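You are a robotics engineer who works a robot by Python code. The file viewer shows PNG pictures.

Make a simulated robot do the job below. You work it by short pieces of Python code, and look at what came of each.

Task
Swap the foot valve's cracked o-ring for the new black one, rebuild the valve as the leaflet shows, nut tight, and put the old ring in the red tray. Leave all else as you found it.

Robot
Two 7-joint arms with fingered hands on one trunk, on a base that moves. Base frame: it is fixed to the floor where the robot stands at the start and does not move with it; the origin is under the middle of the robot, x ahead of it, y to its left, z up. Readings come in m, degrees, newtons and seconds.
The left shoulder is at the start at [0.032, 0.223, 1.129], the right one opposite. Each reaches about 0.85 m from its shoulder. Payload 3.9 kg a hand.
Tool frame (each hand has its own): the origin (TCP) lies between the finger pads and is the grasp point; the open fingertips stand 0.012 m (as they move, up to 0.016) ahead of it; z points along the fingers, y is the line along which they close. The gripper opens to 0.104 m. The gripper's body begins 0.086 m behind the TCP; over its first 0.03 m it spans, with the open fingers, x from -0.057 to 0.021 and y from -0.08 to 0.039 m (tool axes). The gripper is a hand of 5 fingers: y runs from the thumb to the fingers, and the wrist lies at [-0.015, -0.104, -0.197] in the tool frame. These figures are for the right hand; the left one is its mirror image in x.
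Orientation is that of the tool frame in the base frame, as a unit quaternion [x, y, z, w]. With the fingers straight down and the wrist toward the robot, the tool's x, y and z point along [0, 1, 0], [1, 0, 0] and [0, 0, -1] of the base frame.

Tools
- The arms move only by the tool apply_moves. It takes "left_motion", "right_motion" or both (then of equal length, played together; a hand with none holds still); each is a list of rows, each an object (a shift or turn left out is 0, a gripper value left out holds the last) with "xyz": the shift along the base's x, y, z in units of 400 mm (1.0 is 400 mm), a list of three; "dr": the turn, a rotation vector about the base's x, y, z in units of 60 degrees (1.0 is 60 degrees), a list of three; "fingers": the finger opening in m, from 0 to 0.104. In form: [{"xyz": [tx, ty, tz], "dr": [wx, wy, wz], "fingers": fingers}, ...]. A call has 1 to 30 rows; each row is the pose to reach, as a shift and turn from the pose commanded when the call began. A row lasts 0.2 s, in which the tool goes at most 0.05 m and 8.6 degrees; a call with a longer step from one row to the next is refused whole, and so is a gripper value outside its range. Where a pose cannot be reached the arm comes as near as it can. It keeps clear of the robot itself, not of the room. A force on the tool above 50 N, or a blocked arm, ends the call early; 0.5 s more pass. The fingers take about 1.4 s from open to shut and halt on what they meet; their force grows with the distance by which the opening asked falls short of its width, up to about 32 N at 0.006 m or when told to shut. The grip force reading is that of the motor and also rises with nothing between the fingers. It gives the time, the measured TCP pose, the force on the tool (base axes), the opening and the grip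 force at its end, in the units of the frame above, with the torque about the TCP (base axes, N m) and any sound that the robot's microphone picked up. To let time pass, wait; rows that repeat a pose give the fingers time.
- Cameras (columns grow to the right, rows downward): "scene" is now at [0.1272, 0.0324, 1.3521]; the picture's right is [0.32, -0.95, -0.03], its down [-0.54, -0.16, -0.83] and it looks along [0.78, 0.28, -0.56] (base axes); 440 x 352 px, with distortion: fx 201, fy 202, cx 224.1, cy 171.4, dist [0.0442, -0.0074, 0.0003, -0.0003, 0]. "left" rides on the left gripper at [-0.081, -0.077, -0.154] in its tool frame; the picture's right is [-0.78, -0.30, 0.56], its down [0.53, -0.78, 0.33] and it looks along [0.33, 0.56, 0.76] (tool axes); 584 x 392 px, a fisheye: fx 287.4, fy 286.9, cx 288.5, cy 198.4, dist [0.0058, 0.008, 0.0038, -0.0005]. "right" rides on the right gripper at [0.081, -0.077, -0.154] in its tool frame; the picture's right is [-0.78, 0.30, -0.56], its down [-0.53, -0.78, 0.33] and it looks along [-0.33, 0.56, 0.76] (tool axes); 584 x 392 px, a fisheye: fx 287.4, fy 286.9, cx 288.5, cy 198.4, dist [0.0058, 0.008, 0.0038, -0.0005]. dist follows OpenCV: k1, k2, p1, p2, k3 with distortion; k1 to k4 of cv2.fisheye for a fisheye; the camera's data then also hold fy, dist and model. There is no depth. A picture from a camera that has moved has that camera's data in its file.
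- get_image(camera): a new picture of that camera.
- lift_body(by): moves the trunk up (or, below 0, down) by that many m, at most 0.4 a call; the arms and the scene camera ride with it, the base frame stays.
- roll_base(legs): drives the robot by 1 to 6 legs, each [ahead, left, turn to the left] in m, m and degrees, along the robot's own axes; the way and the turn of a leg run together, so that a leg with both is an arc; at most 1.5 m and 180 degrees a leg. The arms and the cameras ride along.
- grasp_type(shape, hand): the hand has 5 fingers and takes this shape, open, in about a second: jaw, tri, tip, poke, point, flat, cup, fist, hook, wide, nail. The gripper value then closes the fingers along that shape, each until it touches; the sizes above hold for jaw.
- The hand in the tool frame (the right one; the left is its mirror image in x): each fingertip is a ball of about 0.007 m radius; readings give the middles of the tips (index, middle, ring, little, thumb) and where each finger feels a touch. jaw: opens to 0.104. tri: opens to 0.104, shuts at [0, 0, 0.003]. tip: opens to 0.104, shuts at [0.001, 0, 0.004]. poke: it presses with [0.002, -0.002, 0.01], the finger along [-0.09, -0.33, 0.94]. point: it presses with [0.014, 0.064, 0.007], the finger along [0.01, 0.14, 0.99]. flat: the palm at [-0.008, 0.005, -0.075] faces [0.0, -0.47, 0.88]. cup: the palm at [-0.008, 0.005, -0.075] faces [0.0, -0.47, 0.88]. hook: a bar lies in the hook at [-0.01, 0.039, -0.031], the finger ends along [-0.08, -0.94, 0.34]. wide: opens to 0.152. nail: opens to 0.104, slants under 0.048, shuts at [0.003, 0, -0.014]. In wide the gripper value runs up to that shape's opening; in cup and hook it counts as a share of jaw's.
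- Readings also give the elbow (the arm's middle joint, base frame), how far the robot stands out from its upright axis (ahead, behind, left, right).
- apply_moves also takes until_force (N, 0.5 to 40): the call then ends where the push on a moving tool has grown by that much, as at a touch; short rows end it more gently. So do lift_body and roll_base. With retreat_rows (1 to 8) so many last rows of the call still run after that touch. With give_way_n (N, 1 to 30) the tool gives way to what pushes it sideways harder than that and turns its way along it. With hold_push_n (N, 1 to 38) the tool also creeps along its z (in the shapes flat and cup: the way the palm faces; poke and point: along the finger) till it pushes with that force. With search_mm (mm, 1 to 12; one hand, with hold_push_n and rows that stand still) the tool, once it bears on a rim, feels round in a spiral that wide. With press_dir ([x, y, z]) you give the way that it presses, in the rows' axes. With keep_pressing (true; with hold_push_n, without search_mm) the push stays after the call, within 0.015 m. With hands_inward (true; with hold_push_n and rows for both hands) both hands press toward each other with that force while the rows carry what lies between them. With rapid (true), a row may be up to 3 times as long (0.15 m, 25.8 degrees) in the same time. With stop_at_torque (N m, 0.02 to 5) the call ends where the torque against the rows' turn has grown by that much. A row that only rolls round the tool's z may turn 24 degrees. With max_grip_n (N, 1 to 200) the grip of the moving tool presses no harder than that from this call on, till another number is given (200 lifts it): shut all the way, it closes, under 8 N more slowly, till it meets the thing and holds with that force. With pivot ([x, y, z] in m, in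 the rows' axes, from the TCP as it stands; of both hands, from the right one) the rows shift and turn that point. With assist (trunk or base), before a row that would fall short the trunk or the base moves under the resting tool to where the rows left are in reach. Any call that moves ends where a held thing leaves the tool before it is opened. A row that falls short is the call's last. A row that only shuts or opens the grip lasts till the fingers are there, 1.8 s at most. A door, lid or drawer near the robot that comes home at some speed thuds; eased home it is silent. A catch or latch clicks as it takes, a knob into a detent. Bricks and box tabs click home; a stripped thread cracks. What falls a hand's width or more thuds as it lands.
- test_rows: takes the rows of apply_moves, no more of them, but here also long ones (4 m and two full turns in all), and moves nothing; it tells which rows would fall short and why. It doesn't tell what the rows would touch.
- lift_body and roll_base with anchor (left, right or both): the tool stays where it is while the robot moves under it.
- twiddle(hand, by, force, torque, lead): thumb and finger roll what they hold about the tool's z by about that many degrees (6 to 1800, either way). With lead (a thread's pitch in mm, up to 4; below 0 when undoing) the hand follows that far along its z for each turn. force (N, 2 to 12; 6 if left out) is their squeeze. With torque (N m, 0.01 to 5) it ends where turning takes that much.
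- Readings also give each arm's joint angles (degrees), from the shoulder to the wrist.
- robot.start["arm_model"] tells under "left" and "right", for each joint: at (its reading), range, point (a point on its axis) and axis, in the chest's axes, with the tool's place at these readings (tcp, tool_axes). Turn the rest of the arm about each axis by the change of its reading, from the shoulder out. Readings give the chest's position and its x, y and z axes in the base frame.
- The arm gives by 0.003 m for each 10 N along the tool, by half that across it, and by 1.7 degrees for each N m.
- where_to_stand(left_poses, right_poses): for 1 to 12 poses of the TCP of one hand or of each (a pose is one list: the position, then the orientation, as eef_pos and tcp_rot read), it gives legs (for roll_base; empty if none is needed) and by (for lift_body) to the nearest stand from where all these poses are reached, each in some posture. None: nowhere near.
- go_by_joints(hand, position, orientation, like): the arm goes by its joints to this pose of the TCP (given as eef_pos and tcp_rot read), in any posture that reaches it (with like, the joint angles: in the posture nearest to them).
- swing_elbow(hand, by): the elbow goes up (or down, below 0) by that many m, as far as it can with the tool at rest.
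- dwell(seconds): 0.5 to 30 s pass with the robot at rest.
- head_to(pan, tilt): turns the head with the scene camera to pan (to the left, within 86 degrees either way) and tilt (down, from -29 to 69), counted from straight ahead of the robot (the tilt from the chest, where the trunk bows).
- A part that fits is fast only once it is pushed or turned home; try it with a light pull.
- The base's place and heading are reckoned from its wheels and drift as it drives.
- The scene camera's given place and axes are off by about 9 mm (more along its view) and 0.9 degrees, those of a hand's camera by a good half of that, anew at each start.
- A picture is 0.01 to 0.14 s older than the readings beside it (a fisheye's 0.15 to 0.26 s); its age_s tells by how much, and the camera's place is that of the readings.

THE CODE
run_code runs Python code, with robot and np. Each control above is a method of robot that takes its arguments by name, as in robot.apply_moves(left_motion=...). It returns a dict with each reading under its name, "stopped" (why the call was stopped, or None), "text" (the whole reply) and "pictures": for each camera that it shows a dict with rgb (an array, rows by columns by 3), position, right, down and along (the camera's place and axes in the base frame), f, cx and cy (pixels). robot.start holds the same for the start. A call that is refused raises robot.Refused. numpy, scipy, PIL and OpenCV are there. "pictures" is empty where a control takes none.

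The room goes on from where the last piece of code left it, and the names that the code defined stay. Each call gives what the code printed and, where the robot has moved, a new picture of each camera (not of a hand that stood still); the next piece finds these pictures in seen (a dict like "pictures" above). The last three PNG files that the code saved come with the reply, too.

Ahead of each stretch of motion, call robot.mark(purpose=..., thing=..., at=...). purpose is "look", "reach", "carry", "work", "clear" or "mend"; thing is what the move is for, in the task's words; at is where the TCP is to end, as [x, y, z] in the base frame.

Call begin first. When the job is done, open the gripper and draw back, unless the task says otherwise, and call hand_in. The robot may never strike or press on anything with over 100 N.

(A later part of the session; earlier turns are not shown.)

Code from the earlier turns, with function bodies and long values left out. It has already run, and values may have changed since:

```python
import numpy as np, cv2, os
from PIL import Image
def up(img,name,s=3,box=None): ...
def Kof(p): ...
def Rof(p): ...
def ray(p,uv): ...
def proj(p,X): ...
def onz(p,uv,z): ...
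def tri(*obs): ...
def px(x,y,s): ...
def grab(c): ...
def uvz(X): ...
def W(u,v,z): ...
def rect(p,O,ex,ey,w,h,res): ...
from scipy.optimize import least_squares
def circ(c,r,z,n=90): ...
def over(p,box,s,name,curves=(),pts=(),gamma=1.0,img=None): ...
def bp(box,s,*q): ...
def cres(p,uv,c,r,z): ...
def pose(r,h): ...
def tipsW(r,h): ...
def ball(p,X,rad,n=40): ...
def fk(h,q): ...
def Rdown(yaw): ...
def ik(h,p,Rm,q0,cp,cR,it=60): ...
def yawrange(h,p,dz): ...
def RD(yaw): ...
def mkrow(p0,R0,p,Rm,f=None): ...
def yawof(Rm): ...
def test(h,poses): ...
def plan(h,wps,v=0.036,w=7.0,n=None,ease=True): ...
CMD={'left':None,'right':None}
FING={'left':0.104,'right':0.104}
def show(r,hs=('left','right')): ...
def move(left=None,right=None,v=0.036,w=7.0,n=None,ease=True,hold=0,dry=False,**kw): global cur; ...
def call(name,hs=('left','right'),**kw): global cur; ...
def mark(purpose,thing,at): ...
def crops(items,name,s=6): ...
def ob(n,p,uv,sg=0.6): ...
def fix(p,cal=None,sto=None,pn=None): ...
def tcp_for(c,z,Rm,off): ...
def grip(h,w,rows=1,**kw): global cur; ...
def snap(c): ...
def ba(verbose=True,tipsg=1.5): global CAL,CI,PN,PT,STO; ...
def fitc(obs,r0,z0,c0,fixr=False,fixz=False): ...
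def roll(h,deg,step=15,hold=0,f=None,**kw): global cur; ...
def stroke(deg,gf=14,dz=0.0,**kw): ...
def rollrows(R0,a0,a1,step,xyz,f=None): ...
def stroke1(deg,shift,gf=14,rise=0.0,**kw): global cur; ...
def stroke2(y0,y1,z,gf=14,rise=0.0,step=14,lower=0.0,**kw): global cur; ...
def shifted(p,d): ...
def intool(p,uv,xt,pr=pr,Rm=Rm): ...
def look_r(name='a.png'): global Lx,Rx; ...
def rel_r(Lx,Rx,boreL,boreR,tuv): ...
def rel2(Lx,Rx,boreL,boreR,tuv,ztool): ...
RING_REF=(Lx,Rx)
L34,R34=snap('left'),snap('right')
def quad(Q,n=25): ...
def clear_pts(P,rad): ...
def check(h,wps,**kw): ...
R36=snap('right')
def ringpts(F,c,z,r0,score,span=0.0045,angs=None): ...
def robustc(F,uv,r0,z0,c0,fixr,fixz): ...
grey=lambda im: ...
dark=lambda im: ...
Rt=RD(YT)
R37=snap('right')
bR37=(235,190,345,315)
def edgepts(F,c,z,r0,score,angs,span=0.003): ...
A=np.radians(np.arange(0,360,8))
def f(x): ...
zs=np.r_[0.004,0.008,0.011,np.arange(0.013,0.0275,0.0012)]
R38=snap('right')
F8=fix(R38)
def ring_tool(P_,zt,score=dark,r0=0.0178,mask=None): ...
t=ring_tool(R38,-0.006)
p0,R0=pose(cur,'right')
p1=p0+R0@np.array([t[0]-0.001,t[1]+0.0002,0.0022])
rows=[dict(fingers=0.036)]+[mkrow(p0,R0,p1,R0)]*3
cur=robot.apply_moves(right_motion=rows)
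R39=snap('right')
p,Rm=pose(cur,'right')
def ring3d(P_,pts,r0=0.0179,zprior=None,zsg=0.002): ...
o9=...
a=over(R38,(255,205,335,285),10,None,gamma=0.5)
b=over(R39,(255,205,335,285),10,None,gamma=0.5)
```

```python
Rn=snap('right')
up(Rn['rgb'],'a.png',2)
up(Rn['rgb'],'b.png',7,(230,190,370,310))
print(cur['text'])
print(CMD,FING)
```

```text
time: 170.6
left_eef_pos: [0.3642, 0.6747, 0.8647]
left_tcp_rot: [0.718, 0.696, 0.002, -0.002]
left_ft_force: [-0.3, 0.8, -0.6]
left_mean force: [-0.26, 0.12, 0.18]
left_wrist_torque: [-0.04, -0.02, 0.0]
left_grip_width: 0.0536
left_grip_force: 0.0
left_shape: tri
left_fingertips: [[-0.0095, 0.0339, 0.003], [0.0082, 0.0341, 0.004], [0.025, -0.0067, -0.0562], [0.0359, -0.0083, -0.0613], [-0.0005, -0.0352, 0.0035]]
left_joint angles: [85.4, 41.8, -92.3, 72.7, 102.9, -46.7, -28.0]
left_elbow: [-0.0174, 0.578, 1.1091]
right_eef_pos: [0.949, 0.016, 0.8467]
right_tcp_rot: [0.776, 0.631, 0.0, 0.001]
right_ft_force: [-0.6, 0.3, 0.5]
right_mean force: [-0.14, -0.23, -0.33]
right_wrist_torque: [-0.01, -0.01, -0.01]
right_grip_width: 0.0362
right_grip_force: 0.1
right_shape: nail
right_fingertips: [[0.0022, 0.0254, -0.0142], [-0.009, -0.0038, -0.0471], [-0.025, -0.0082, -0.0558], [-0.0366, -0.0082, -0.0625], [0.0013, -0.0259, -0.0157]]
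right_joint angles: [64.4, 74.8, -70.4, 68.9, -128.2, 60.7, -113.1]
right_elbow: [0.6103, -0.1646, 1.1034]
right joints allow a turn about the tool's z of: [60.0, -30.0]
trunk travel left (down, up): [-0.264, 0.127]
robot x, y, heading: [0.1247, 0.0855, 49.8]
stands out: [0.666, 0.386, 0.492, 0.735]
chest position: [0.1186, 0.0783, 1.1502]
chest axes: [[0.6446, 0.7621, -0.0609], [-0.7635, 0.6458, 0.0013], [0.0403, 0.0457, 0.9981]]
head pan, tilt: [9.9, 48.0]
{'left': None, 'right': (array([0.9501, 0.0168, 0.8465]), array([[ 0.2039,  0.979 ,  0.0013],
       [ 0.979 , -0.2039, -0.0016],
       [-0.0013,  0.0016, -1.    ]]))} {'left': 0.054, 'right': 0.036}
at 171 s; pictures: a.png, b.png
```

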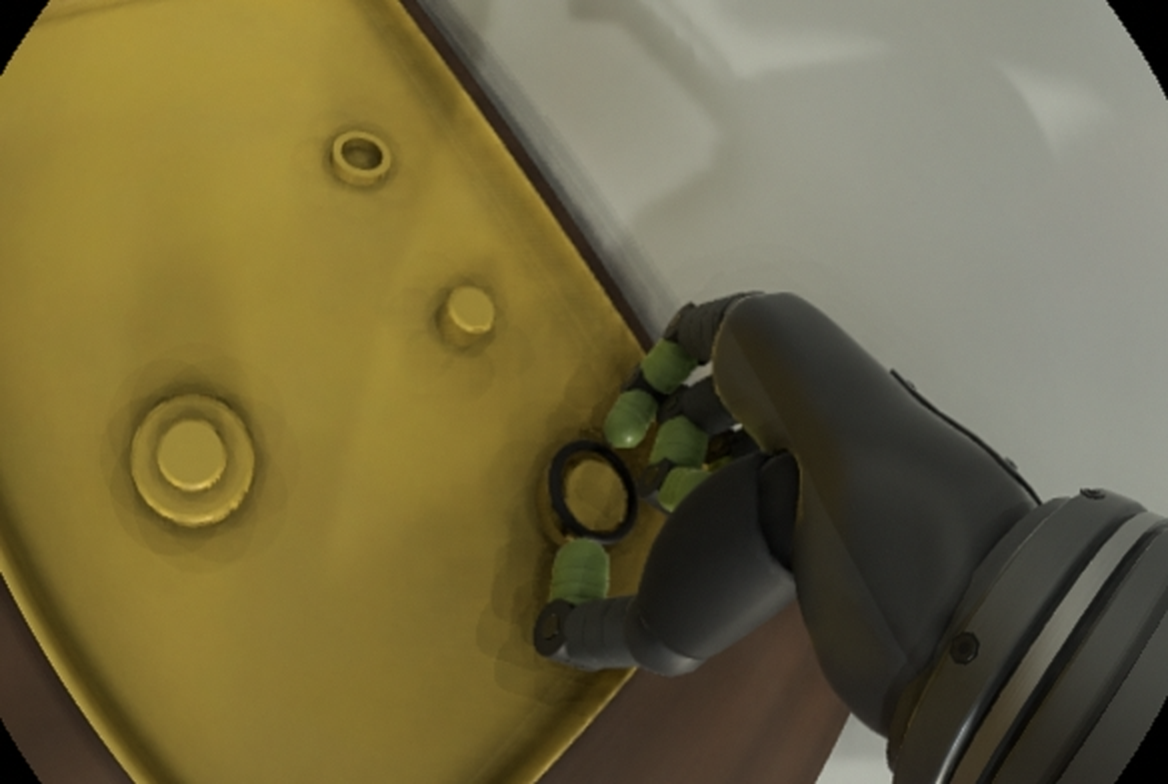

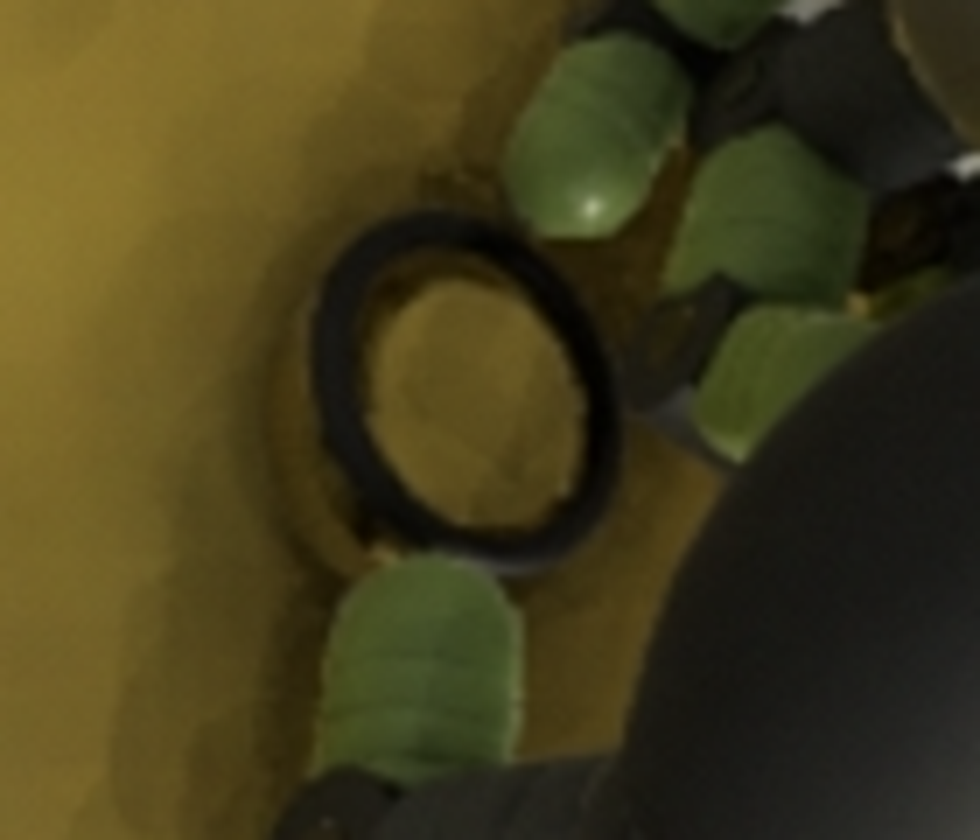

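```python
p,Rm=pose(cur,'right')
mark('reach','new black o-ring',p)
grip('right',0.0,3,max_grip_n=5)
print(cur['text'])
R1=snap('right')
up(R1['rgb'],'b.png',7,(230,190,370,310))
```

```text
t 172.1 stopped: None
right uvz [ 0.6447 -0.6967  0.8476] yaw -60.1 tilt 0.1 F(uvz) [-1.5  1.7  3.5] T [-0.01  0.    0.02] w 0.023 gf 4.7 q [64.4, 74.8, -70.4, 69.0, -128.2, 60.8, -113.1] elb [ 0.28 -0.57  1.1 ]
   left_mean force : [-0.11, -0.12, 0.15]
   right_mean force : [-0.3, -0.06, 0.54]
   right_touch : [[0.0018, 0.0129, -0.0082], None, None, None, [0.0011, -0.0141, -0.0102]]
   right joints allow a turn about the tool's z of : [60.0, -30.0]
time: 172.1
left_eef_pos: [0.3639, 0.6747, 0.8647]
left_tcp_rot: [0.718, 0.696, 0.002, -0.002]
left_ft_force: [0.0, 0.2, 0.5]
left_mean force: [-0.11, -0.12, 0.15]
left_wrist_torque: [0.01, -0.02, 0.02]
left_grip_width: 0.0536
left_grip_force: 0.1
left_shape: tri
left_fingertips: [[-0.0095, 0.0339, 0.003], [0.0082, 0.0341, 0.004], [0.025, -0.0067, -0.0562], [0.0359, -0.0083, -0.0613], [-0.0005, -0.0352, 0.0035]]
left_joint angles: [85.4, 41.7, -92.3, 72.6, 102.9, -46.8, -28.0]
left_elbow: [-0.0167, 0.5751, 1.1123]
right_eef_pos: [0.949, 0.0179, 0.8476]
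right_tcp_rot: [0.776, 0.631, 0.001, 0.0]
right_ft_force: [-2.3, 0.0, 3.5]
right_mean force: [-0.3, -0.06, 0.54]
right_wrist_torque: [-0.01, -0.01, 0.02]
right_grip_width: 0.023
right_grip_force: 4.7
right_shape: nail
right_fingertips: [[0.0037, 0.0169, -0.0139], [-0.0095, -0.0039, -0.0554], [-0.0251, -0.0076, -0.0622], [-0.036, -0.0064, -0.0681], [0.0018, -0.0199, -0.0154]]
right_touch: [[0.0018, 0.0129, -0.0082], -, -, -, [0.0011, -0.0141, -0.0102]]
right_joint angles: [64.4, 74.8, -70.4, 69.0, -128.2, 60.8, -113.1]
right_elbow: [0.6103, -0.1646, 1.1034]
right joints allow a turn about the tool's z of: [60.0, -30.0]
trunk travel left (down, up): [-0.264, 0.127]
robot x, y, heading: [0.1247, 0.0855, 49.8]
stands out: [0.666, 0.387, 0.492, 0.73]
chest position: [0.1178, 0.0785, 1.1484]
chest axes: [[0.6446, 0.7621, -0.0605], [-0.7635, 0.6458, 0.0007], [0.0396, 0.0458, 0.9982]]
head pan, tilt: [9.9, 48.0]
at 172 s; pictures: scene, right, b.png
```

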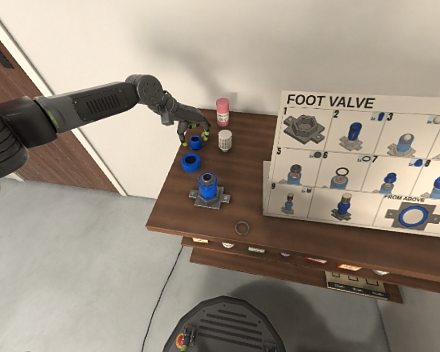

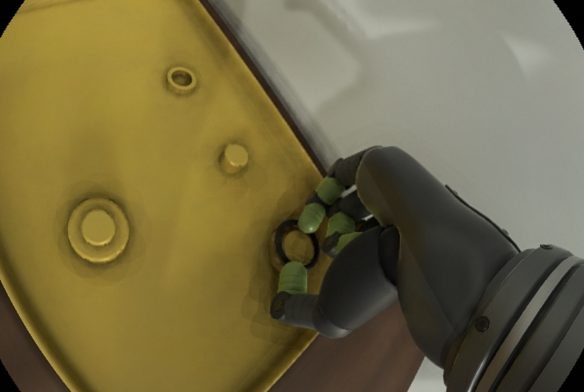

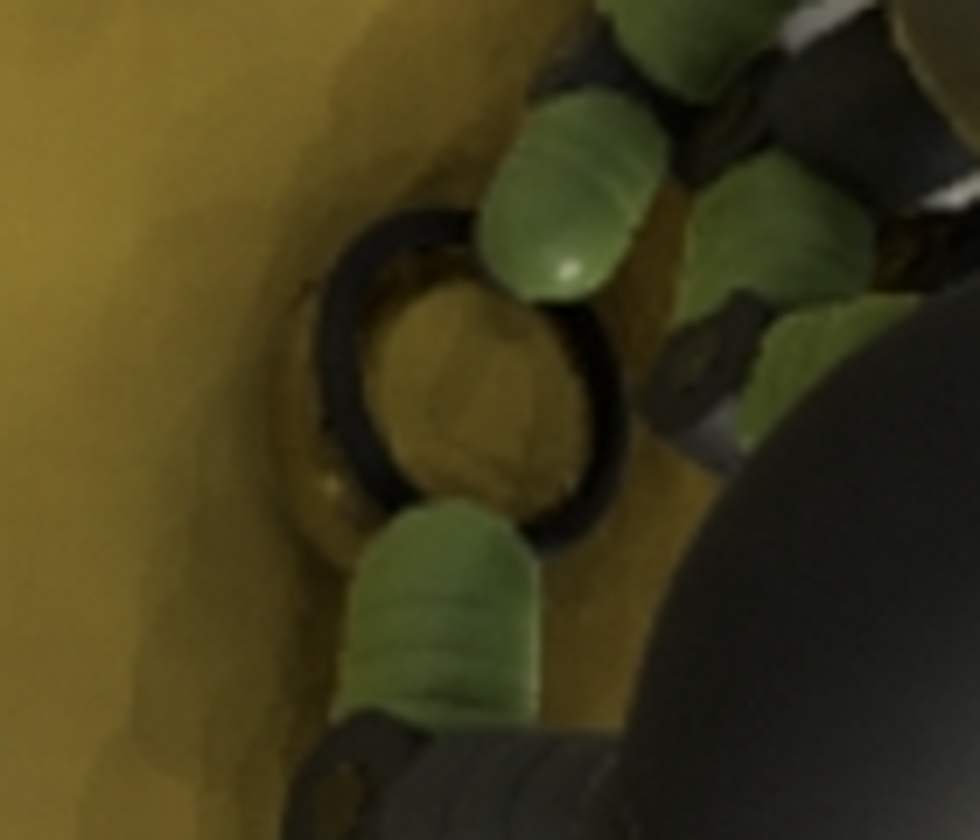

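```python
pics={k:v for k,v in globals().items() if isinstance(v,dict) and 'rgb' in v and 'rd' in v and v.get('cam')=='right'}
for k,v in pics.items():
    p,Rm=pose(v['rd'],'right')
    print(k,v['rd']['time'],uvz(p),'%.1f'%yawof(Rm),v['rd']['right_grip_width'],v['rd'].get('right_touch'), v['rd']['right_fingertips'][0],v['rd']['right_fingertips'][4], v['rd']['right_ft_force'])
b=(255,205,340,290)
crops([(RING_REF[1],b),(Rn,b),(R1,b)],'a.png',6)
```

```text
R4 13.6 [ 0.3995 -0.2238  1.0559] 39.8 0.1037 None [0.0061, 0.0584, 0.003] [-0.0007, -0.0589, 0.0029] [0.2, 0.0, 1.2]
R5 15.6 [ 0.5462 -0.2576  1.0555] 39.8 0.1037 None [0.0061, 0.0584, 0.003] [-0.0007, -0.0589, 0.0029] [0.4, 0.2, 0.4]
R7 18.4 [ 0.5459 -0.2573  1.0557] 39.8 0.1037 None [0.0061, 0.0584, 0.003] [-0.0007, -0.0589, 0.0029] [-0.3, -0.2, -0.3]
R8 19.8 [ 0.5461 -0.2574  1.0556] 39.8 0.1037 None [0.0061, 0.0584, 0.003] [-0.0007, -0.0589, 0.0029] [-0.5, 0.9, 0.3]
R9 23.3 [ 0.5461 -0.2572  1.0557] 39.8 0.1037 None [0.0061, 0.0584, 0.003] [-0.0007, -0.0589, 0.0029] [-0.2, 0.4, -0.6]
R10 26.0 [ 0.5462 -0.2578  1.0553] 39.8 0.1037 None [0.0061, 0.0584, 0.003] [-0.0007, -0.0589, 0.0029] [0.5, 0.7, -0.5]
R11 27.4 [ 0.5462 -0.2579  1.0554] 39.8 0.1037 None [0.0061, 0.0584, 0.003] [-0.0007, -0.0589, 0.0029] [-0.3, 0.2, -0.9]
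R12 31.3 [ 0.5462 -0.2576  1.0556] 39.8 0.1037 None [0.0061, 0.0584, 0.003] [-0.0007, -0.0589, 0.0029] [-0.3, 0.8, -0.1]
R15 38.2 [ 0.5463 -0.2573  1.0554] 39.8 0.1037 None [0.0061, 0.0584, 0.003] [-0.0007, -0.0589, 0.0029] [0.2, -0.3, -0.1]
R16 40.9 [ 0.5462 -0.2572  1.0554] 39.8 0.1037 None [0.0061, 0.0584, 0.003] [-0.0007, -0.0589, 0.0029] [-0.8, 0.4, -0.3]
R17 42.7 [ 0.546  -0.2573  1.0555] 39.8 0.1037 None [0.0061, 0.0584, 0.003] [-0.0007, -0.0589, 0.0029] [-1.1, -0.1, 0.6]
R18 45.1 [ 0.546  -0.2576  1.0555] 39.8 0.1037 None [0.0061, 0.0584, 0.003] [-0.0007, -0.0589, 0.0029] [-0.1, 0.7, 0.0]
R19 53.0 [ 0.5458 -0.2576  1.0558] 39.6 0.1037 None [0.0061, 0.0584, 0.003] [-0.0007, -0.0589, 0.0029] [-0.1, 0.3, 0.0]
R20 63.3 [ 0.5456 -0.2578  1.0537] 39.9 0.1034 None [0.0061, 0.0584, 0.003] [-0.0007, -0.0589, 0.0029] [0.1, -0.5, -1.8]
P_ 63.3 [ 0.5456 -0.2578  1.0537] 39.9 0.1034 None [0.0061, 0.0584, 0.003] [-0.0007, -0.0589, 0.0029] [0.1, -0.5, -1.8]
R21 71.8 [ 0.5456 -0.2591  1.0546] 39.9 0.1034 None [0.0061, 0.0584, 0.003] [-0.0007, -0.0589, 0.0029] [-0.3, -0.3, 0.0]
R22 79.5 [ 0.5457 -0.259   1.0547] 39.9 0.1034 None [0.0061, 0.0584, 0.003] [-0.0007, -0.0589, 0.0029] [0.0, -0.5, -0.4]
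R23 87.0 [ 0.5458 -0.2589  1.0546] 39.9 0.1034 None [0.0061, 0.0584, 0.003] [-0.0007, -0.0589, 0.0029] [0.6, 0.0, -0.3]
R24 94.5 [ 0.5458 -0.259   1.0547] 39.9 0.1034 None [0.0061, 0.0584, 0.003] [-0.0007, -0.0589, 0.0029] [-0.5, -0.1, 0.2]
R25 102.0 [ 0.5454 -0.2592  1.0547] 39.9 0.1034 None [0.0061, 0.0584, 0.003] [-0.0007, -0.0589, 0.0029] [0.2, -0.2, 0.1]
Rn 170.6 [ 0.6432 -0.6979  0.8467] -60.1 0.0362 None [0.0022, 0.0254, -0.0142] [0.0013, -0.0259, -0.0157] [-0.6, 0.3, 0.5]
R26 103.2 [ 0.5453 -0.2591  1.0547] 39.9 0.1034 None [0.0061, 0.0584, 0.003] [-0.0007, -0.0589, 0.0029] [-0.6, 0.3, 0.4]
R27 109.0 [ 0.5469 -0.2578  1.0546] 39.9 0.1034 None [0.0061, 0.0584, 0.003] [-0.0007, -0.0589, 0.0029] [-0.4, 0.3, 0.5]
R28 112.8 [ 0.5467 -0.258   1.0548] 39.9 0.1034 None [0.0061, 0.0584, 0.003] [-0.0007, -0.0589, 0.0029] [-0.3, 0.0, 0.0]
R29 115.2 [ 0.5461 -0.2582  1.0545] 39.9 0.1034 None [0.0061, 0.0584, 0.003] [-0.0007, -0.0589, 0.0029] [-0.5, -0.7, -0.9]
R30 116.8 [ 0.5462 -0.258   1.0545] 39.9 0.1034 None [0.0061, 0.0584, 0.003] [-0.0007, -0.0589, 0.0029] [-1.3, 0.4, 0.2]
R31 119.3 [ 0.5465 -0.2563  1.0544] 39.9 0.1034 None [0.0061, 0.0584, 0.003] [-0.0007, -0.0589, 0.0029] [0.1, -0.1, 0.3]
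FR 124.1 [0.5484 0.082  0.9558] 30.2 0.0436 None [0.0011, 0.0292, -0.0138] [0.0012, -0.0296, -0.0157] [-0.3, -0.1, -0.4]
R32 124.1 [0.5484 0.082  0.9558] 30.2 0.0436 None [0.0011, 0.0292, -0.0138] [0.0012, -0.0296, -0.0157] [-0.3, -0.1, -0.4]
Rx 148.5 [0.5519 0.0811 0.9227] 29.6 0.0291 [[0.0008, 0.0182, -0.0077], None, None, None, [0.0027, -0.0181, -0.0095]] [0.0023, 0.022, -0.0126] [0.0025, -0.0232, -0.0154] [1.2, 0.0, 0.4]
Rg_ 133.0 [0.5519 0.0826 0.9352] 29.8 0.0264 [[0.001, 0.0177, 0.0092], None, None, None, [-0.0018, -0.0166, 0.0092]] [0.0006, 0.017, 0.0026] [0.0001, -0.0172, 0.0014] [-0.7, -0.5, 3.7]
R33 153.4 [ 0.4777 -0.0222  0.8475] 44.7 0.0293 [[0.0002, 0.0174, -0.0083], None, None, None, [0.0021, -0.0182, -0.009]] [0.0023, 0.022, -0.0126] [0.0025, -0.0232, -0.0154] [0.4, 0.8, -0.6]
R34 157.2 [ 0.4787 -0.0217  0.834 ] 44.7 0.0295 [[0.0, 0.0166, -0.009], None, None, None, [0.0016, -0.0177, -0.009]] [0.002, 0.0208, -0.0139] [0.0025, -0.0232, -0.0154] [-0.5, 0.1, 1.2]
R35 158.7 [ 0.4786 -0.0214  0.8342] 44.9 0.0456 [[0.0039, 0.0278, -0.0059], None, None, None, None] [0.0015, 0.0313, -0.0141] [0.0009, -0.0306, -0.0148] [-0.2, -0.1, 0.2]
R36 164.8 [ 0.6296 -0.676   0.9334] -60.1 0.0441 None [0.0007, 0.0287, -0.0144] [0.0009, -0.0306, -0.0148] [-0.4, 0.5, 0.0]
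F 164.8 [ 0.6296 -0.676   0.9334] -60.1 0.0441 None [0.0007, 0.0287, -0.0144] [0.0009, -0.0306, -0.0148] [-0.4, 0.5, 0.0]
R37 166.8 [ 0.6436 -0.6961  0.8674] -60.1 0.0245 None [0.0028, 0.0197, -0.0134] [0.0026, -0.0195, -0.0155] [0.6, -0.9, 0.1]
F6 164.8 [ 0.6296 -0.676   0.9334] -60.1 0.0441 None [0.0007, 0.0287, -0.0144] [0.0009, -0.0306, -0.0148] [-0.4, 0.5, 0.0]
F7 166.8 [ 0.6436 -0.6961  0.8674] -60.1 0.0245 None [0.0028, 0.0197, -0.0134] [0.0026, -0.0195, -0.0155] [0.6, -0.9, 0.1]
R38 169.3 [ 0.6443 -0.6975  0.8487] -60.1 0.0252 [[0.0053, 0.0145, -0.008], None, None, None, None] [0.0025, 0.0192, -0.0144] [0.0021, -0.0212, -0.0147] [0.0, 0.8, 1.3]
F8 169.3 [ 0.6443 -0.6975  0.8487] -60.1 0.0252 [[0.0053, 0.0145, -0.008], None, None, None, None] [0.0025, 0.0192, -0.0144] [0.0021, -0.0212, -0.0147] [0.0, 0.8, 1.3]
R39 170.6 [ 0.6432 -0.6979  0.8467] -60.1 0.0362 None [0.0022, 0.0254, -0.0142] [0.0013, -0.0259, -0.0157] [-0.6, 0.3, 0.5]
R1 172.1 [ 0.6447 -0.6967  0.8476] -60.1 0.023 [[0.0018, 0.0129, -0.0082], None, None, None, [0.0011, -0.0141, -0.0102]] [0.0037, 0.0169, -0.0139] [0.0018, -0.0199, -0.0154] [-2.3, 0.0, 3.5]
at 172 s; pictures: a.png
```

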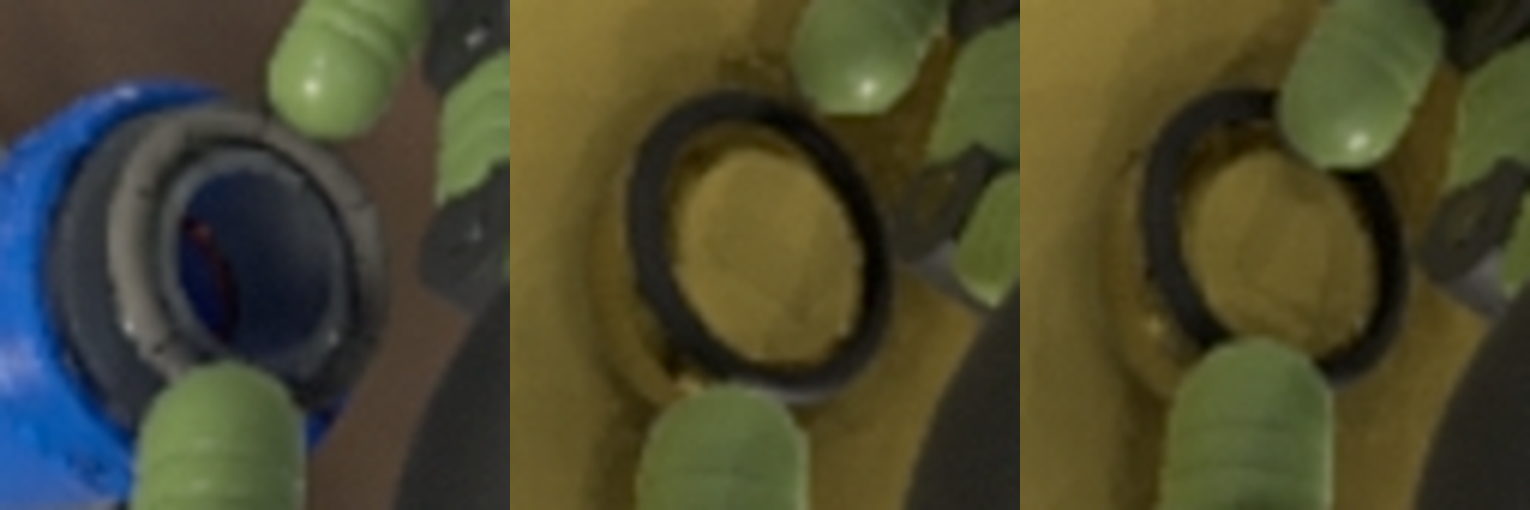

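```python
def ctr(P_):
    q=proj(fix(P_),W(0.6440,-0.697,0.8547));return (int(q[0])-42,int(q[1])-42,int(q[0])+42,int(q[1])+42)
ims=[over(P_,ctr(P_),7,None,gamma=0.65) for P_ in (R36,R37,R38,R39)]
Image.fromarray(np.vstack([np.hstack(ims[:2]),np.hstack(ims[2:])])).save('a.png')
print([ctr(P_) for P_ in (R36,R37,R38,R39)])
over(R1,ctr(R1),12,'b.png',gamma=0.65);print(ctr(R1))
```

```text
[(208, 201, 292, 285), (241, 211, 325, 295), (253, 209, 337, 293), (255, 207, 339, 291)]
(255, 207, 339, 291)
at 172 s; pictures: a.png, b.png
```

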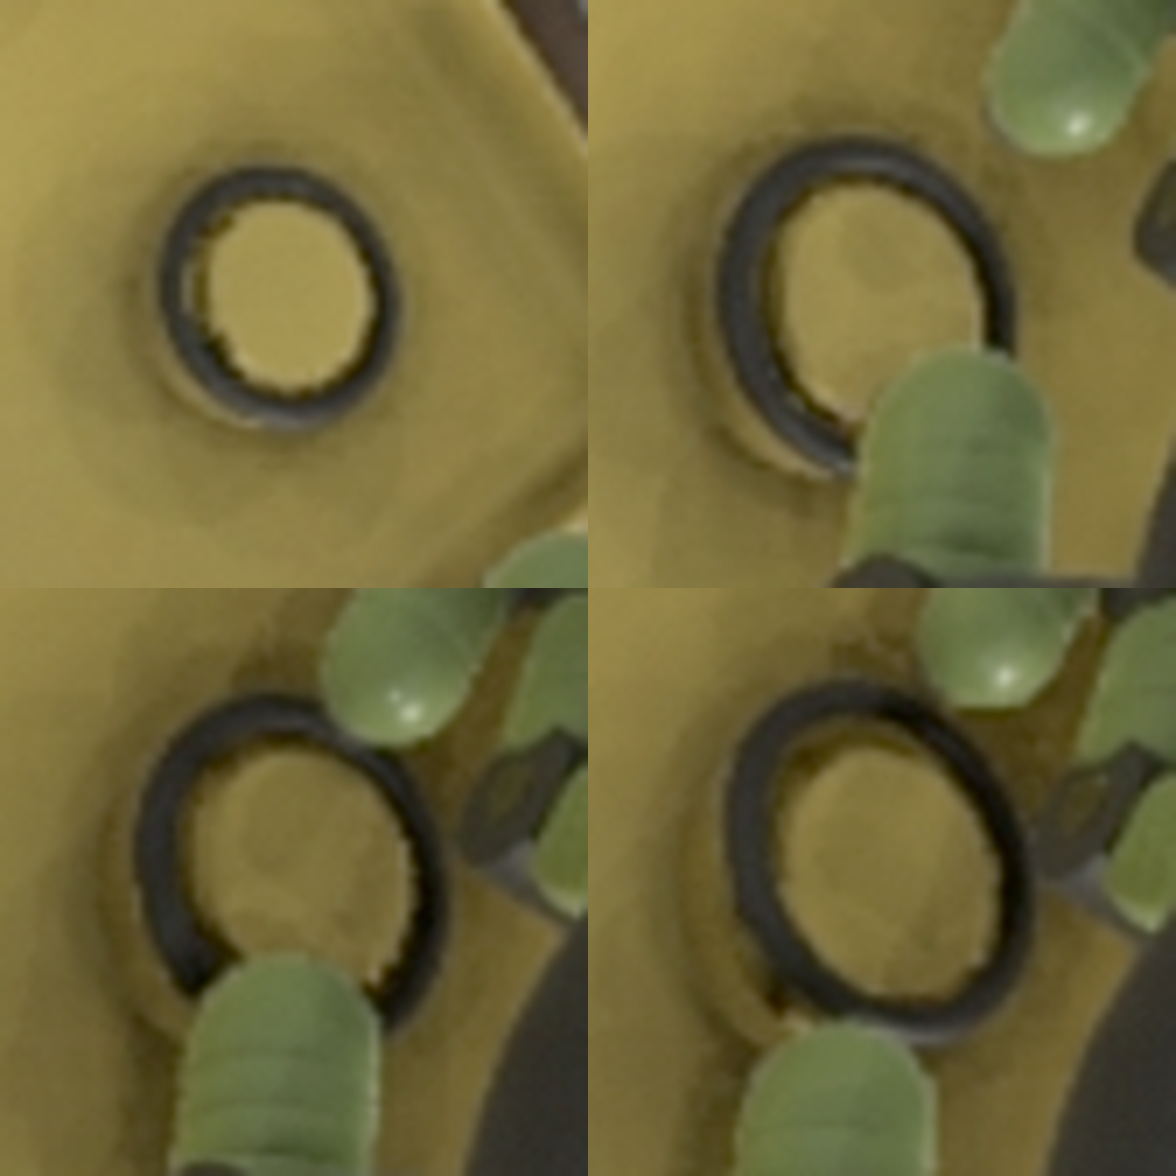

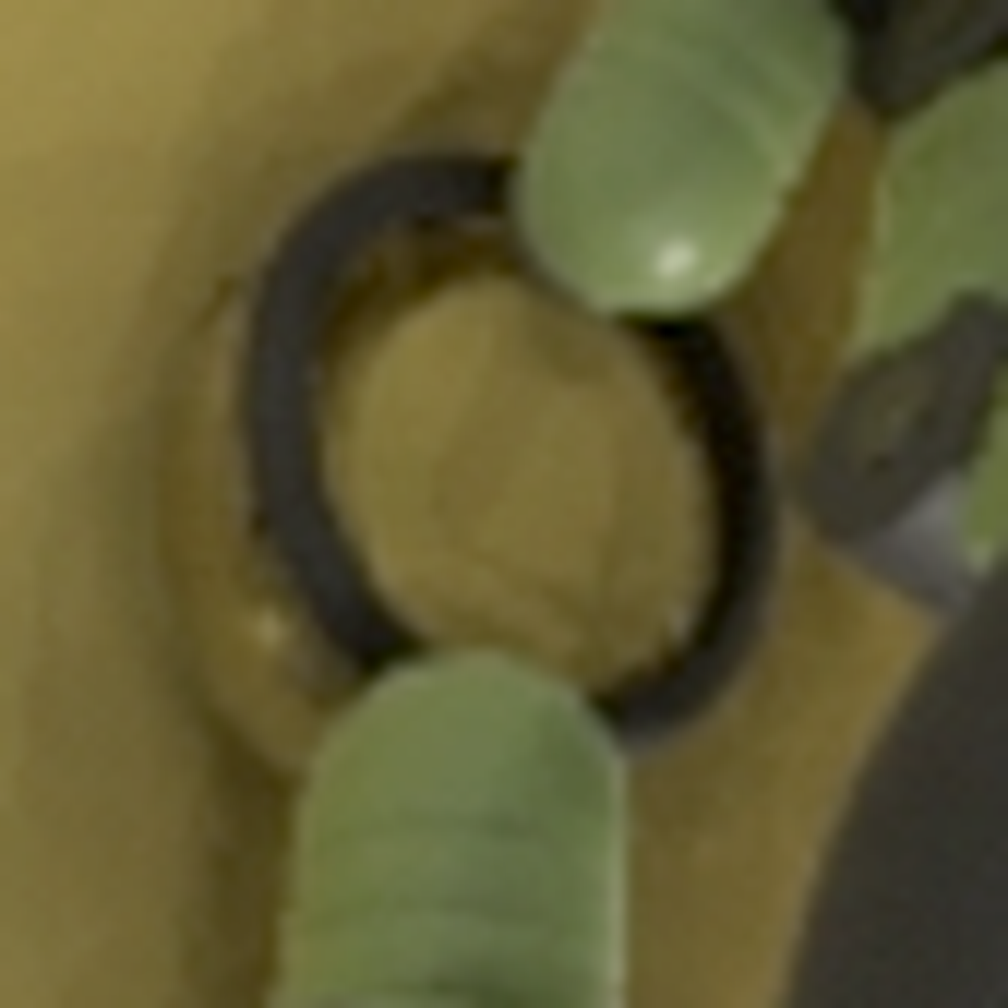

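```python
def ringfit(P_,pts,r0=0.01584,lab='',flat=False):
    F=fix(P_);p,Rm=pose(P_['rd'],'right');o=Rm.T@(F['position']-p);D=ray(F,pts)@Rm
    def f(x):
        n=np.array([0,0,1.]) if flat else np.array([x[3],x[4],1.]);n=n/np.linalg.norm(n);t=((x[:3]-o)@n)/(D@n);X=o+D*t[:,None]
        return (np.linalg.norm(X-x[:3],axis=1)-r0)/0.00015
    s=least_squares(f,[0.001,0,-0.008+(p[2]-0.8467),0,0],x_scale=[1e-3]*3+[.05]*2,loss='soft_l1');x=s.x
    cov=np.linalg.pinv(s.jac.T@s.jac)*s.fun.var()
    print(lab,'tool',x[:3].round(4),'world',uvz(p+Rm@x[:3]).round(4),'lean',np.degrees(np.arctan(x[3:])).round(1),'rms',s.fun.std().round(2),'sd',np.sqrt(np.diag(cov)).round(4));return x
def px(box,s,off,L): return (np.array(L,float)-off+.5)/s-.5+box[:2]
c1=px(ctr(R1),12,(0,0),[(500,185),(440,188),(390,203),(340,240),(300,295),(283,360),(283,420),(292,490),(320,560),(355,615),(385,648),(625,725),(675,700),(720,640),(745,570),(747,500),(735,430),(710,370),(690,335)])
c39=px(ctr(R39),7,(588,588),[(850,697),(800,712),(762,755),(745,810),(750,870),(768,925),(800,978),(845,1013),(900,1027),(950,1020),(995,985),(1016,925),(1015,860),(995,800),(955,745),(905,710)])
c38=px(ctr(R38),7,(0,588),[(315,720),(270,712),(215,730),(175,775),(158,835),(160,900),(178,955),(195,980),(395,1010),(420,970),(433,910),(426,845),(405,790),(380,760)])
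c37=px(ctr(R37),7,(588,0),[(860,157),(805,172),(762,210),(738,265),(738,325),(757,385),(795,435),(840,458),(1000,335),(998,280),(980,230),(945,188),(905,165)])
c36=px(ctr(R36),7,(0,0),[(275,181),(225,193),(188,228),(173,280),(180,335),(207,382),(250,410),(295,416),(340,402),(375,365),(388,310),(378,255),(350,212),(315,189)])
for P_,c,l in((R36,c36,'36'),(R37,c37,'37'),(R38,c38,'38'),(R39,c39,'39'),(R1,c1,'now')):
    ringfit(P_,c,lab=l);ringfit(P_,c,lab=l+' flat',flat=True)
# post top
p36=px(ctr(R36),7,(0,0),[(280,198),(240,210),(215,245),(207,290),(218,335),(245,372),(290,390),(330,380),(362,348),(373,300),(362,250),(330,212)])
p37=px(ctr(R37),7,(588,0),[(870,185),(825,197),(793,235),(782,290),(792,345),(820,395),(850,415),(982,320),(975,270),(950,225),(915,195)])
p38=px(ctr(R38),7,(0,588),[(290,753),(240,768),(207,810),(196,865),(208,920),(412,895),(403,835),(375,785),(335,760),(398,960)])
p39=px(ctr(R39),7,(588,588),[(875,748),(825,762),(790,805),(780,865),(795,925),(830,975),(890,1000),(945,995),(985,955),(1000,900),(988,835),(960,785),(920,757)])
x=fitc([(fix(R36),p36),(fix(R37),p37),(fix(R38),p38),(fix(R39),p39)],0.0125,0.8565,W(0.644,-0.697,0))
x=fitc([(fix(R36),c36),(fix(R37),c37)],0.01584,0.8547,W(0.644,-0.697,0))
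x=fitc([(fix(R36),c36),(fix(R37),c37),(fix(R38),c38)],0.01584,0.8547,W(0.644,-0.697,0))
```

```text
36 tool [0.0046 0.0241 0.0793] world [ 0.6456 -0.6948  0.8541] lean [1.4 4.3] rms 0.62 sd [0.0002 0.0003 0.0007 0.0111 0.0109]
36 flat tool [0.0053 0.0233 0.0773] world [ 0.6458 -0.6937  0.8561] lean [0. 0.] rms 1.67 sd [0.0006 0.0008 0.0018 0.     0.    ]
37 tool [-0.0008  0.0015  0.0164] world [ 0.6436 -0.6978  0.851 ] lean [1.  5.9] rms 0.67 sd [0.0004 0.0004 0.0009 0.01   0.0147]
37 flat tool [ 0.0014 -0.001   0.0112] world [ 0.6444 -0.6946  0.8562] lean [0. 0.] rms 2.01 sd [0.0009 0.001  0.0021 0.     0.    ]
38 tool [ 0.0012  0.     -0.007 ] world [ 0.6454 -0.6969  0.8557] lean [1.2 0.6] rms 0.76 sd [0.0004 0.0004 0.0008 0.0114 0.0078]
38 flat tool [ 0.0008  0.0005 -0.0062] world [ 0.6453 -0.6975  0.8549] lean [0. 0.] rms 0.91 sd [0.0003 0.0003 0.0005 0.     0.    ]
39 tool [ 0.0027  0.0018 -0.0085] world [ 0.6465 -0.6981  0.8552] lean [ 1.1 -4.5] rms 0.77 sd [0.0003 0.0003 0.0006 0.0073 0.0075]
39 flat tool [ 0.0003  0.0041 -0.004 ] world [ 0.6455 -0.7013  0.8507] lean [0. 0.] rms 2.56 sd [0.0013 0.0011 0.0022 0.     0.    ]
now tool [-0.0014  0.0041 -0.0053] world [ 0.6455 -0.7009  0.853 ] lean [-1. -6.] rms 0.72 sd [0.0003 0.0003 0.0005 0.0068 0.0065]
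now flat tool [-0.0026  0.0053 -0.0032] world [ 0.645  -0.7025  0.8508] lean [0. 0.] rms 3.13 sd [0.0013 0.0015 0.0024 0.     0.    ]
circle uv [ 0.6466 -0.6906] r 0.0117 z 0.8647 rms 0.0005
circle uv [ 0.6464 -0.6884] r 0.0151 z 0.8657 rms 0.0003
circle uv [ 0.647 -0.688] r 0.0149 z 0.8669 rms 0.0006
at 172 s; pictures: none, as the robot has not moved
```

```python
pm,Rm=pose(cur,'right');p0,R0=CMD['right'];print(uvz(p0),uvz(pm),Rm.T@(pm-p0))
ty=R0[:,1];Z=np.array([0,0,1.])
PC=np.r_[pm[:2],0]   # measured centre over the post
mark('mend','new black o-ring',PC+[0,0,0.8515])
rows=[mkrow(p0,R0,p0-0.0005*ty+0.0014*Z,R0),
      mkrow(p0,R0,p0-0.002*ty+0.003*Z,R0,0.027),
      mkrow(p0,R0,p0-0.002*ty+0.0055*Z,R0,0.027),
      mkrow(p0,R0,p0-0.001*ty+0.006*Z,R0,0.027),
      mkrow(p0,R0,p0+0.006*Z,R0,0.043),mkrow(p0,R0,p0+0.006*Z,R0,0.043),mkrow(p0,R0,p0+0.006*Z,R0,0.043)]
cur=robot.apply_moves(right_motion=rows);FING['right']=0.043;CMD['right']=(p0+0.006*Z,R0)
show(cur,('right',))
R2=snap('right');over(R2,ctr(R2),12,'b.png',gamma=0.65);print(ctr(R2))
```

```text
[ 0.6446 -0.6982  0.8465] [ 0.6447 -0.6967  0.8476] [ 0.0009 -0.0013 -0.0011]
t 172.9 stopped: stopped in row 1 (right hand): the held thing left the tool; the commanded pose is now the measured one
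right uvz [ 0.6445 -0.6967  0.8477] yaw -60.1 tilt 0.1 F(uvz) [0.1 0.8 1.8] T [-0.06 -0.02 -0.01] w 0.0139 gf 5.2 q [64.4, 74.9, -70.4, 69.1, -128.2, 60.8, -113.1] elb [ 0.28 -0.57  1.1 ]
   right_touch : [[0.0059, 0.0153, -0.0087], None, None, None, [0.0009, -0.0086, -0.0119]]
   right joints allow a turn about the tool's z of : [70.0, -40.0]
   stopped in row 1 (right hand) : the held thing left the tool; the commanded pose is now the measured one
(254, 206, 338, 290)
at 173 s; pictures: scene, right, b.png
```

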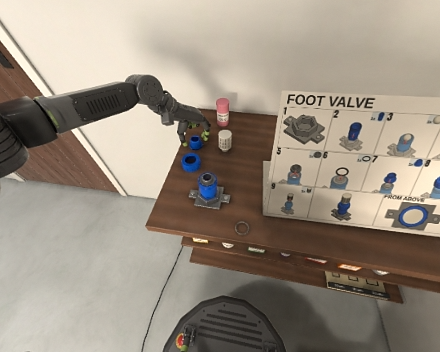

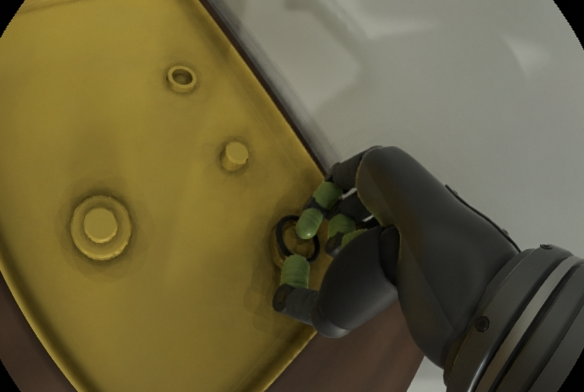

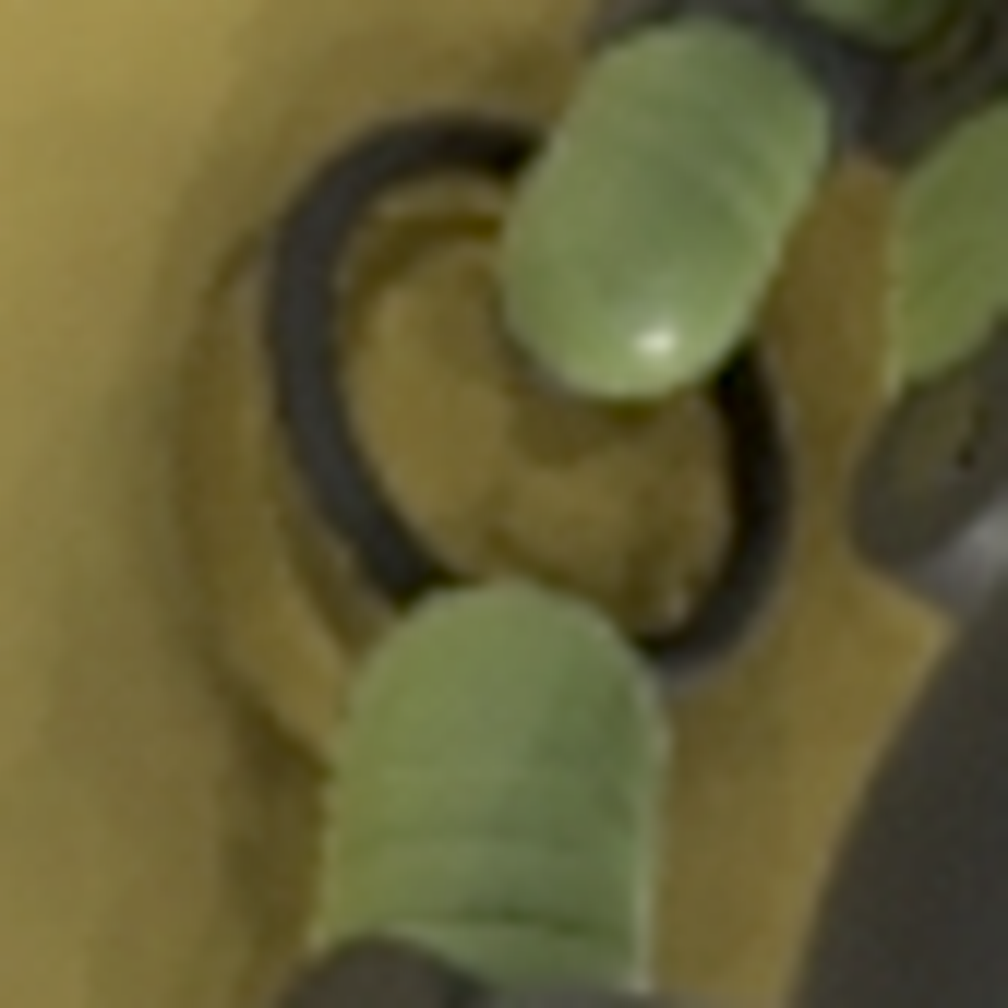

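```python
print(cur['right_fingertips'])
R2b=snap('right');over(R2b,ctr(R2b),12,'b.png',gamma=0.65)
c2=px(ctr(R2),12,(0,0),[(520,152),(460,143),(400,153),(345,190),(310,245),(300,320),(310,400),(335,475),(375,545),(410,585),(665,660),(715,635),(750,575),(762,500),(755,430),(738,365)])
x=ringfit(R2,c2,lab='now')
print(robot.get_image(camera='right')['text'])
```

```text
[[0.0023, 0.0114, -0.015], [-0.0087, -0.0028, -0.0581], [-0.0247, -0.0052, -0.0643], [-0.0371, -0.0063, -0.0696], [0.0023, -0.0158, -0.0159]]
now tool [ 0.0006  0.0066 -0.0073] world [ 0.6483 -0.7021  0.855 ] lean [ -1.2 -10.7] rms 0.76 sd [0.0004 0.0004 0.0007 0.0077 0.0073]
taken
at 174 s; pictures: b.png
```

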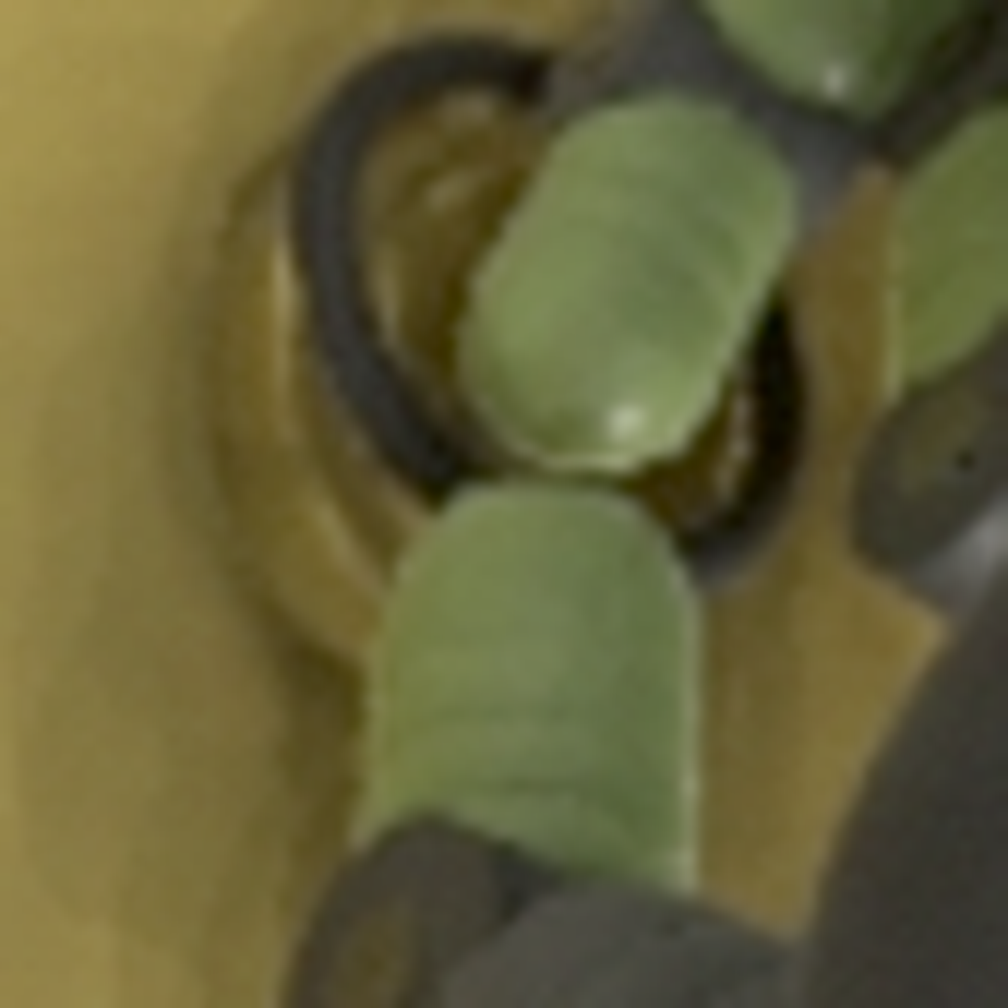

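```python
call('dwell',hs=('right',),seconds=0.5)
print(cur['right_fingertips'])
R3=snap('right');b3=(250,195,345,290);over(R3,b3,11,'b.png',gamma=0.65)
```

```text
t 174.7 stopped: None
right uvz [ 0.6443 -0.6951  0.8474] yaw -60.1 tilt 0.1 F(uvz) [-1.1  1.   2.2] T [-0.02 -0.02  0.  ] w 0.0024 gf 4.8 q [64.5, 74.9, -70.4, 69.1, -128.2, 60.9, -113.1] elb [ 0.28 -0.57  1.1 ]
   left_mean force : [-0.02, -0.06, -0.22]
   right_mean force : [-0.69, -0.12, 2.74]
   right_touch : [[0.0054, 0.0045, -0.0088], None, None, None, [0.0016, -0.0029, -0.0106]]
[[0.0037, 0.0062, -0.0152], [-0.0087, -0.0028, -0.0581], [-0.0247, -0.0052, -0.0643], [-0.0371, -0.0063, -0.0696], [0.0019, -0.0097, -0.0165]]
at 175 s; pictures: scene, right, b.png
```

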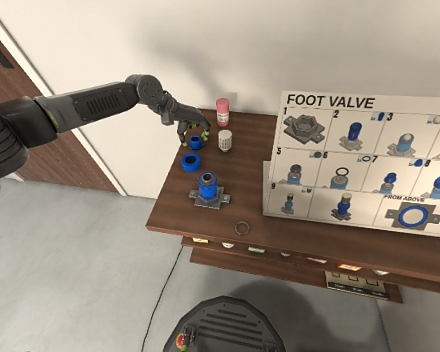

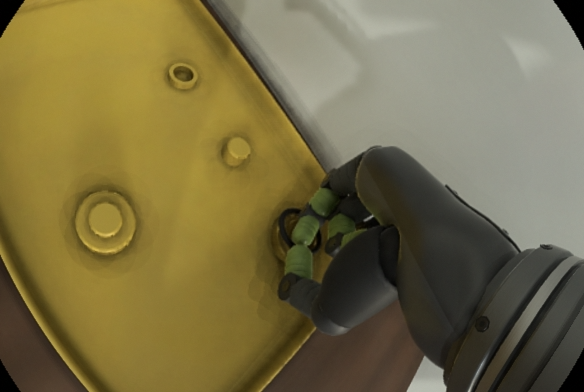

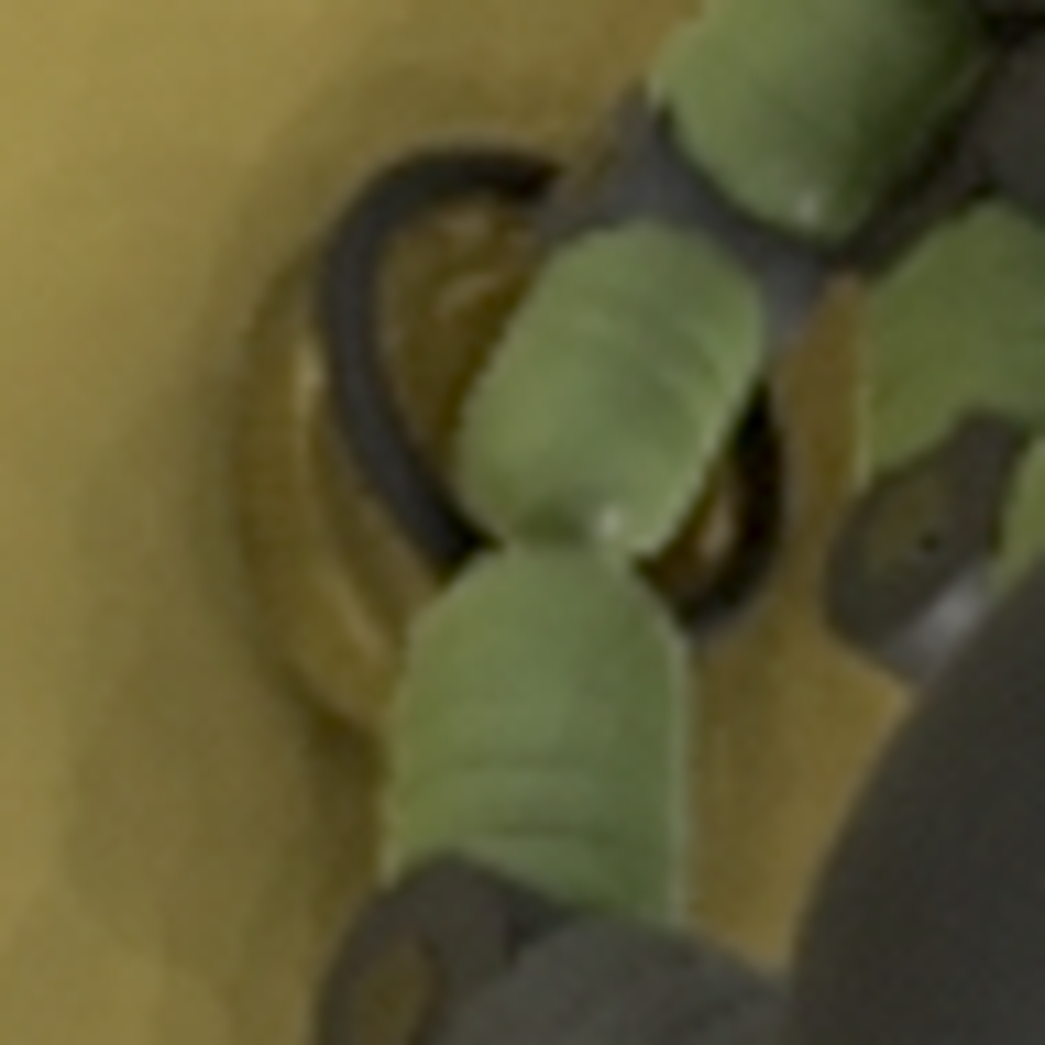

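```python
pm,Rm=pose(cur,'right');CMD['right']=None
F=fix(R3)
for nm,uv in dict(big=(105,226),small=(232,158),tube=(181,80),free=(200,240),rimA=(250,372),rimB=(300,350),rimC=(300,135)).items():
    X=onz(F,np.array(uv,float),0.845);print(nm,uvz(X).round(3),(Rm.T@(X-pm)).round(3))
SPOT=pm+0.042*Rm[:,0]-0.025*Rm[:,1]
check('right',[(pm+[0,0,0.015],Rt),(np.r_[SPOT[:2],0.86],Rt),(np.r_[SPOT[:2],0.836],Rt)])
mark('mend','new black o-ring',pm+[0,0,0.014])
move(right=[(pm+[0,0,0.014],Rt)],v=0.004,hold=2)
print(cur['right_fingertips'])
R4_=snap('right');over(R4_,b3,11,'b.png',gamma=0.65)
```

```text
big [ 0.715 -0.606  0.845] [ 0.105 -0.042  0.003]
small [ 0.719 -0.701  0.845] [0.062 0.042 0.003]
tube [ 0.791 -0.696  0.845] [0.126 0.074 0.003]
free [ 0.682 -0.651  0.845] [ 0.055 -0.02   0.002]
rimA [ 0.601 -0.629  0.845] [-0.005 -0.079  0.002]
rimB [ 0.587 -0.665  0.845] [-0.035 -0.055  0.002]
rimC [ 0.715 -0.772  0.845] [0.023 0.102 0.003]
{'leaf': (0.043, 2), 'rwall': (0.034, 0), 'arm-leaf': (0.043, 2)} elbow end [ 0.31 -0.56  1.09]
t 176.5 stopped: None
right uvz [ 0.6433 -0.6975  0.8606] yaw -60.1 tilt 0.1 F(uvz) [-0.5 -0.5 -1.1] T [-0.01 -0.02 -0.03] w 0.0 gf 3.4 q [65.6, 75.5, -69.7, 69.9, -127.9, 62.5, -114.2] elb [ 0.28 -0.57  1.11]
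   left_mean force : [0.22, 0.14, 0.01]
   right_mean force : [0.18, -0.24, 0.15]
   right_touch : [[0.0034, 0.0013, -0.0076], None, None, None, [0.0, -0.0039, -0.0086]]
   right joints allow a turn about the tool's z of : [70.0, -30.0]
[[0.0039, 0.0059, -0.0143], [-0.008, -0.0031, -0.0568], [-0.0252, -0.006, -0.0635], [-0.0363, -0.0066, -0.0679], [0.0019, -0.0078, -0.0151]]
at 176 s; pictures: scene, right, b.png
```

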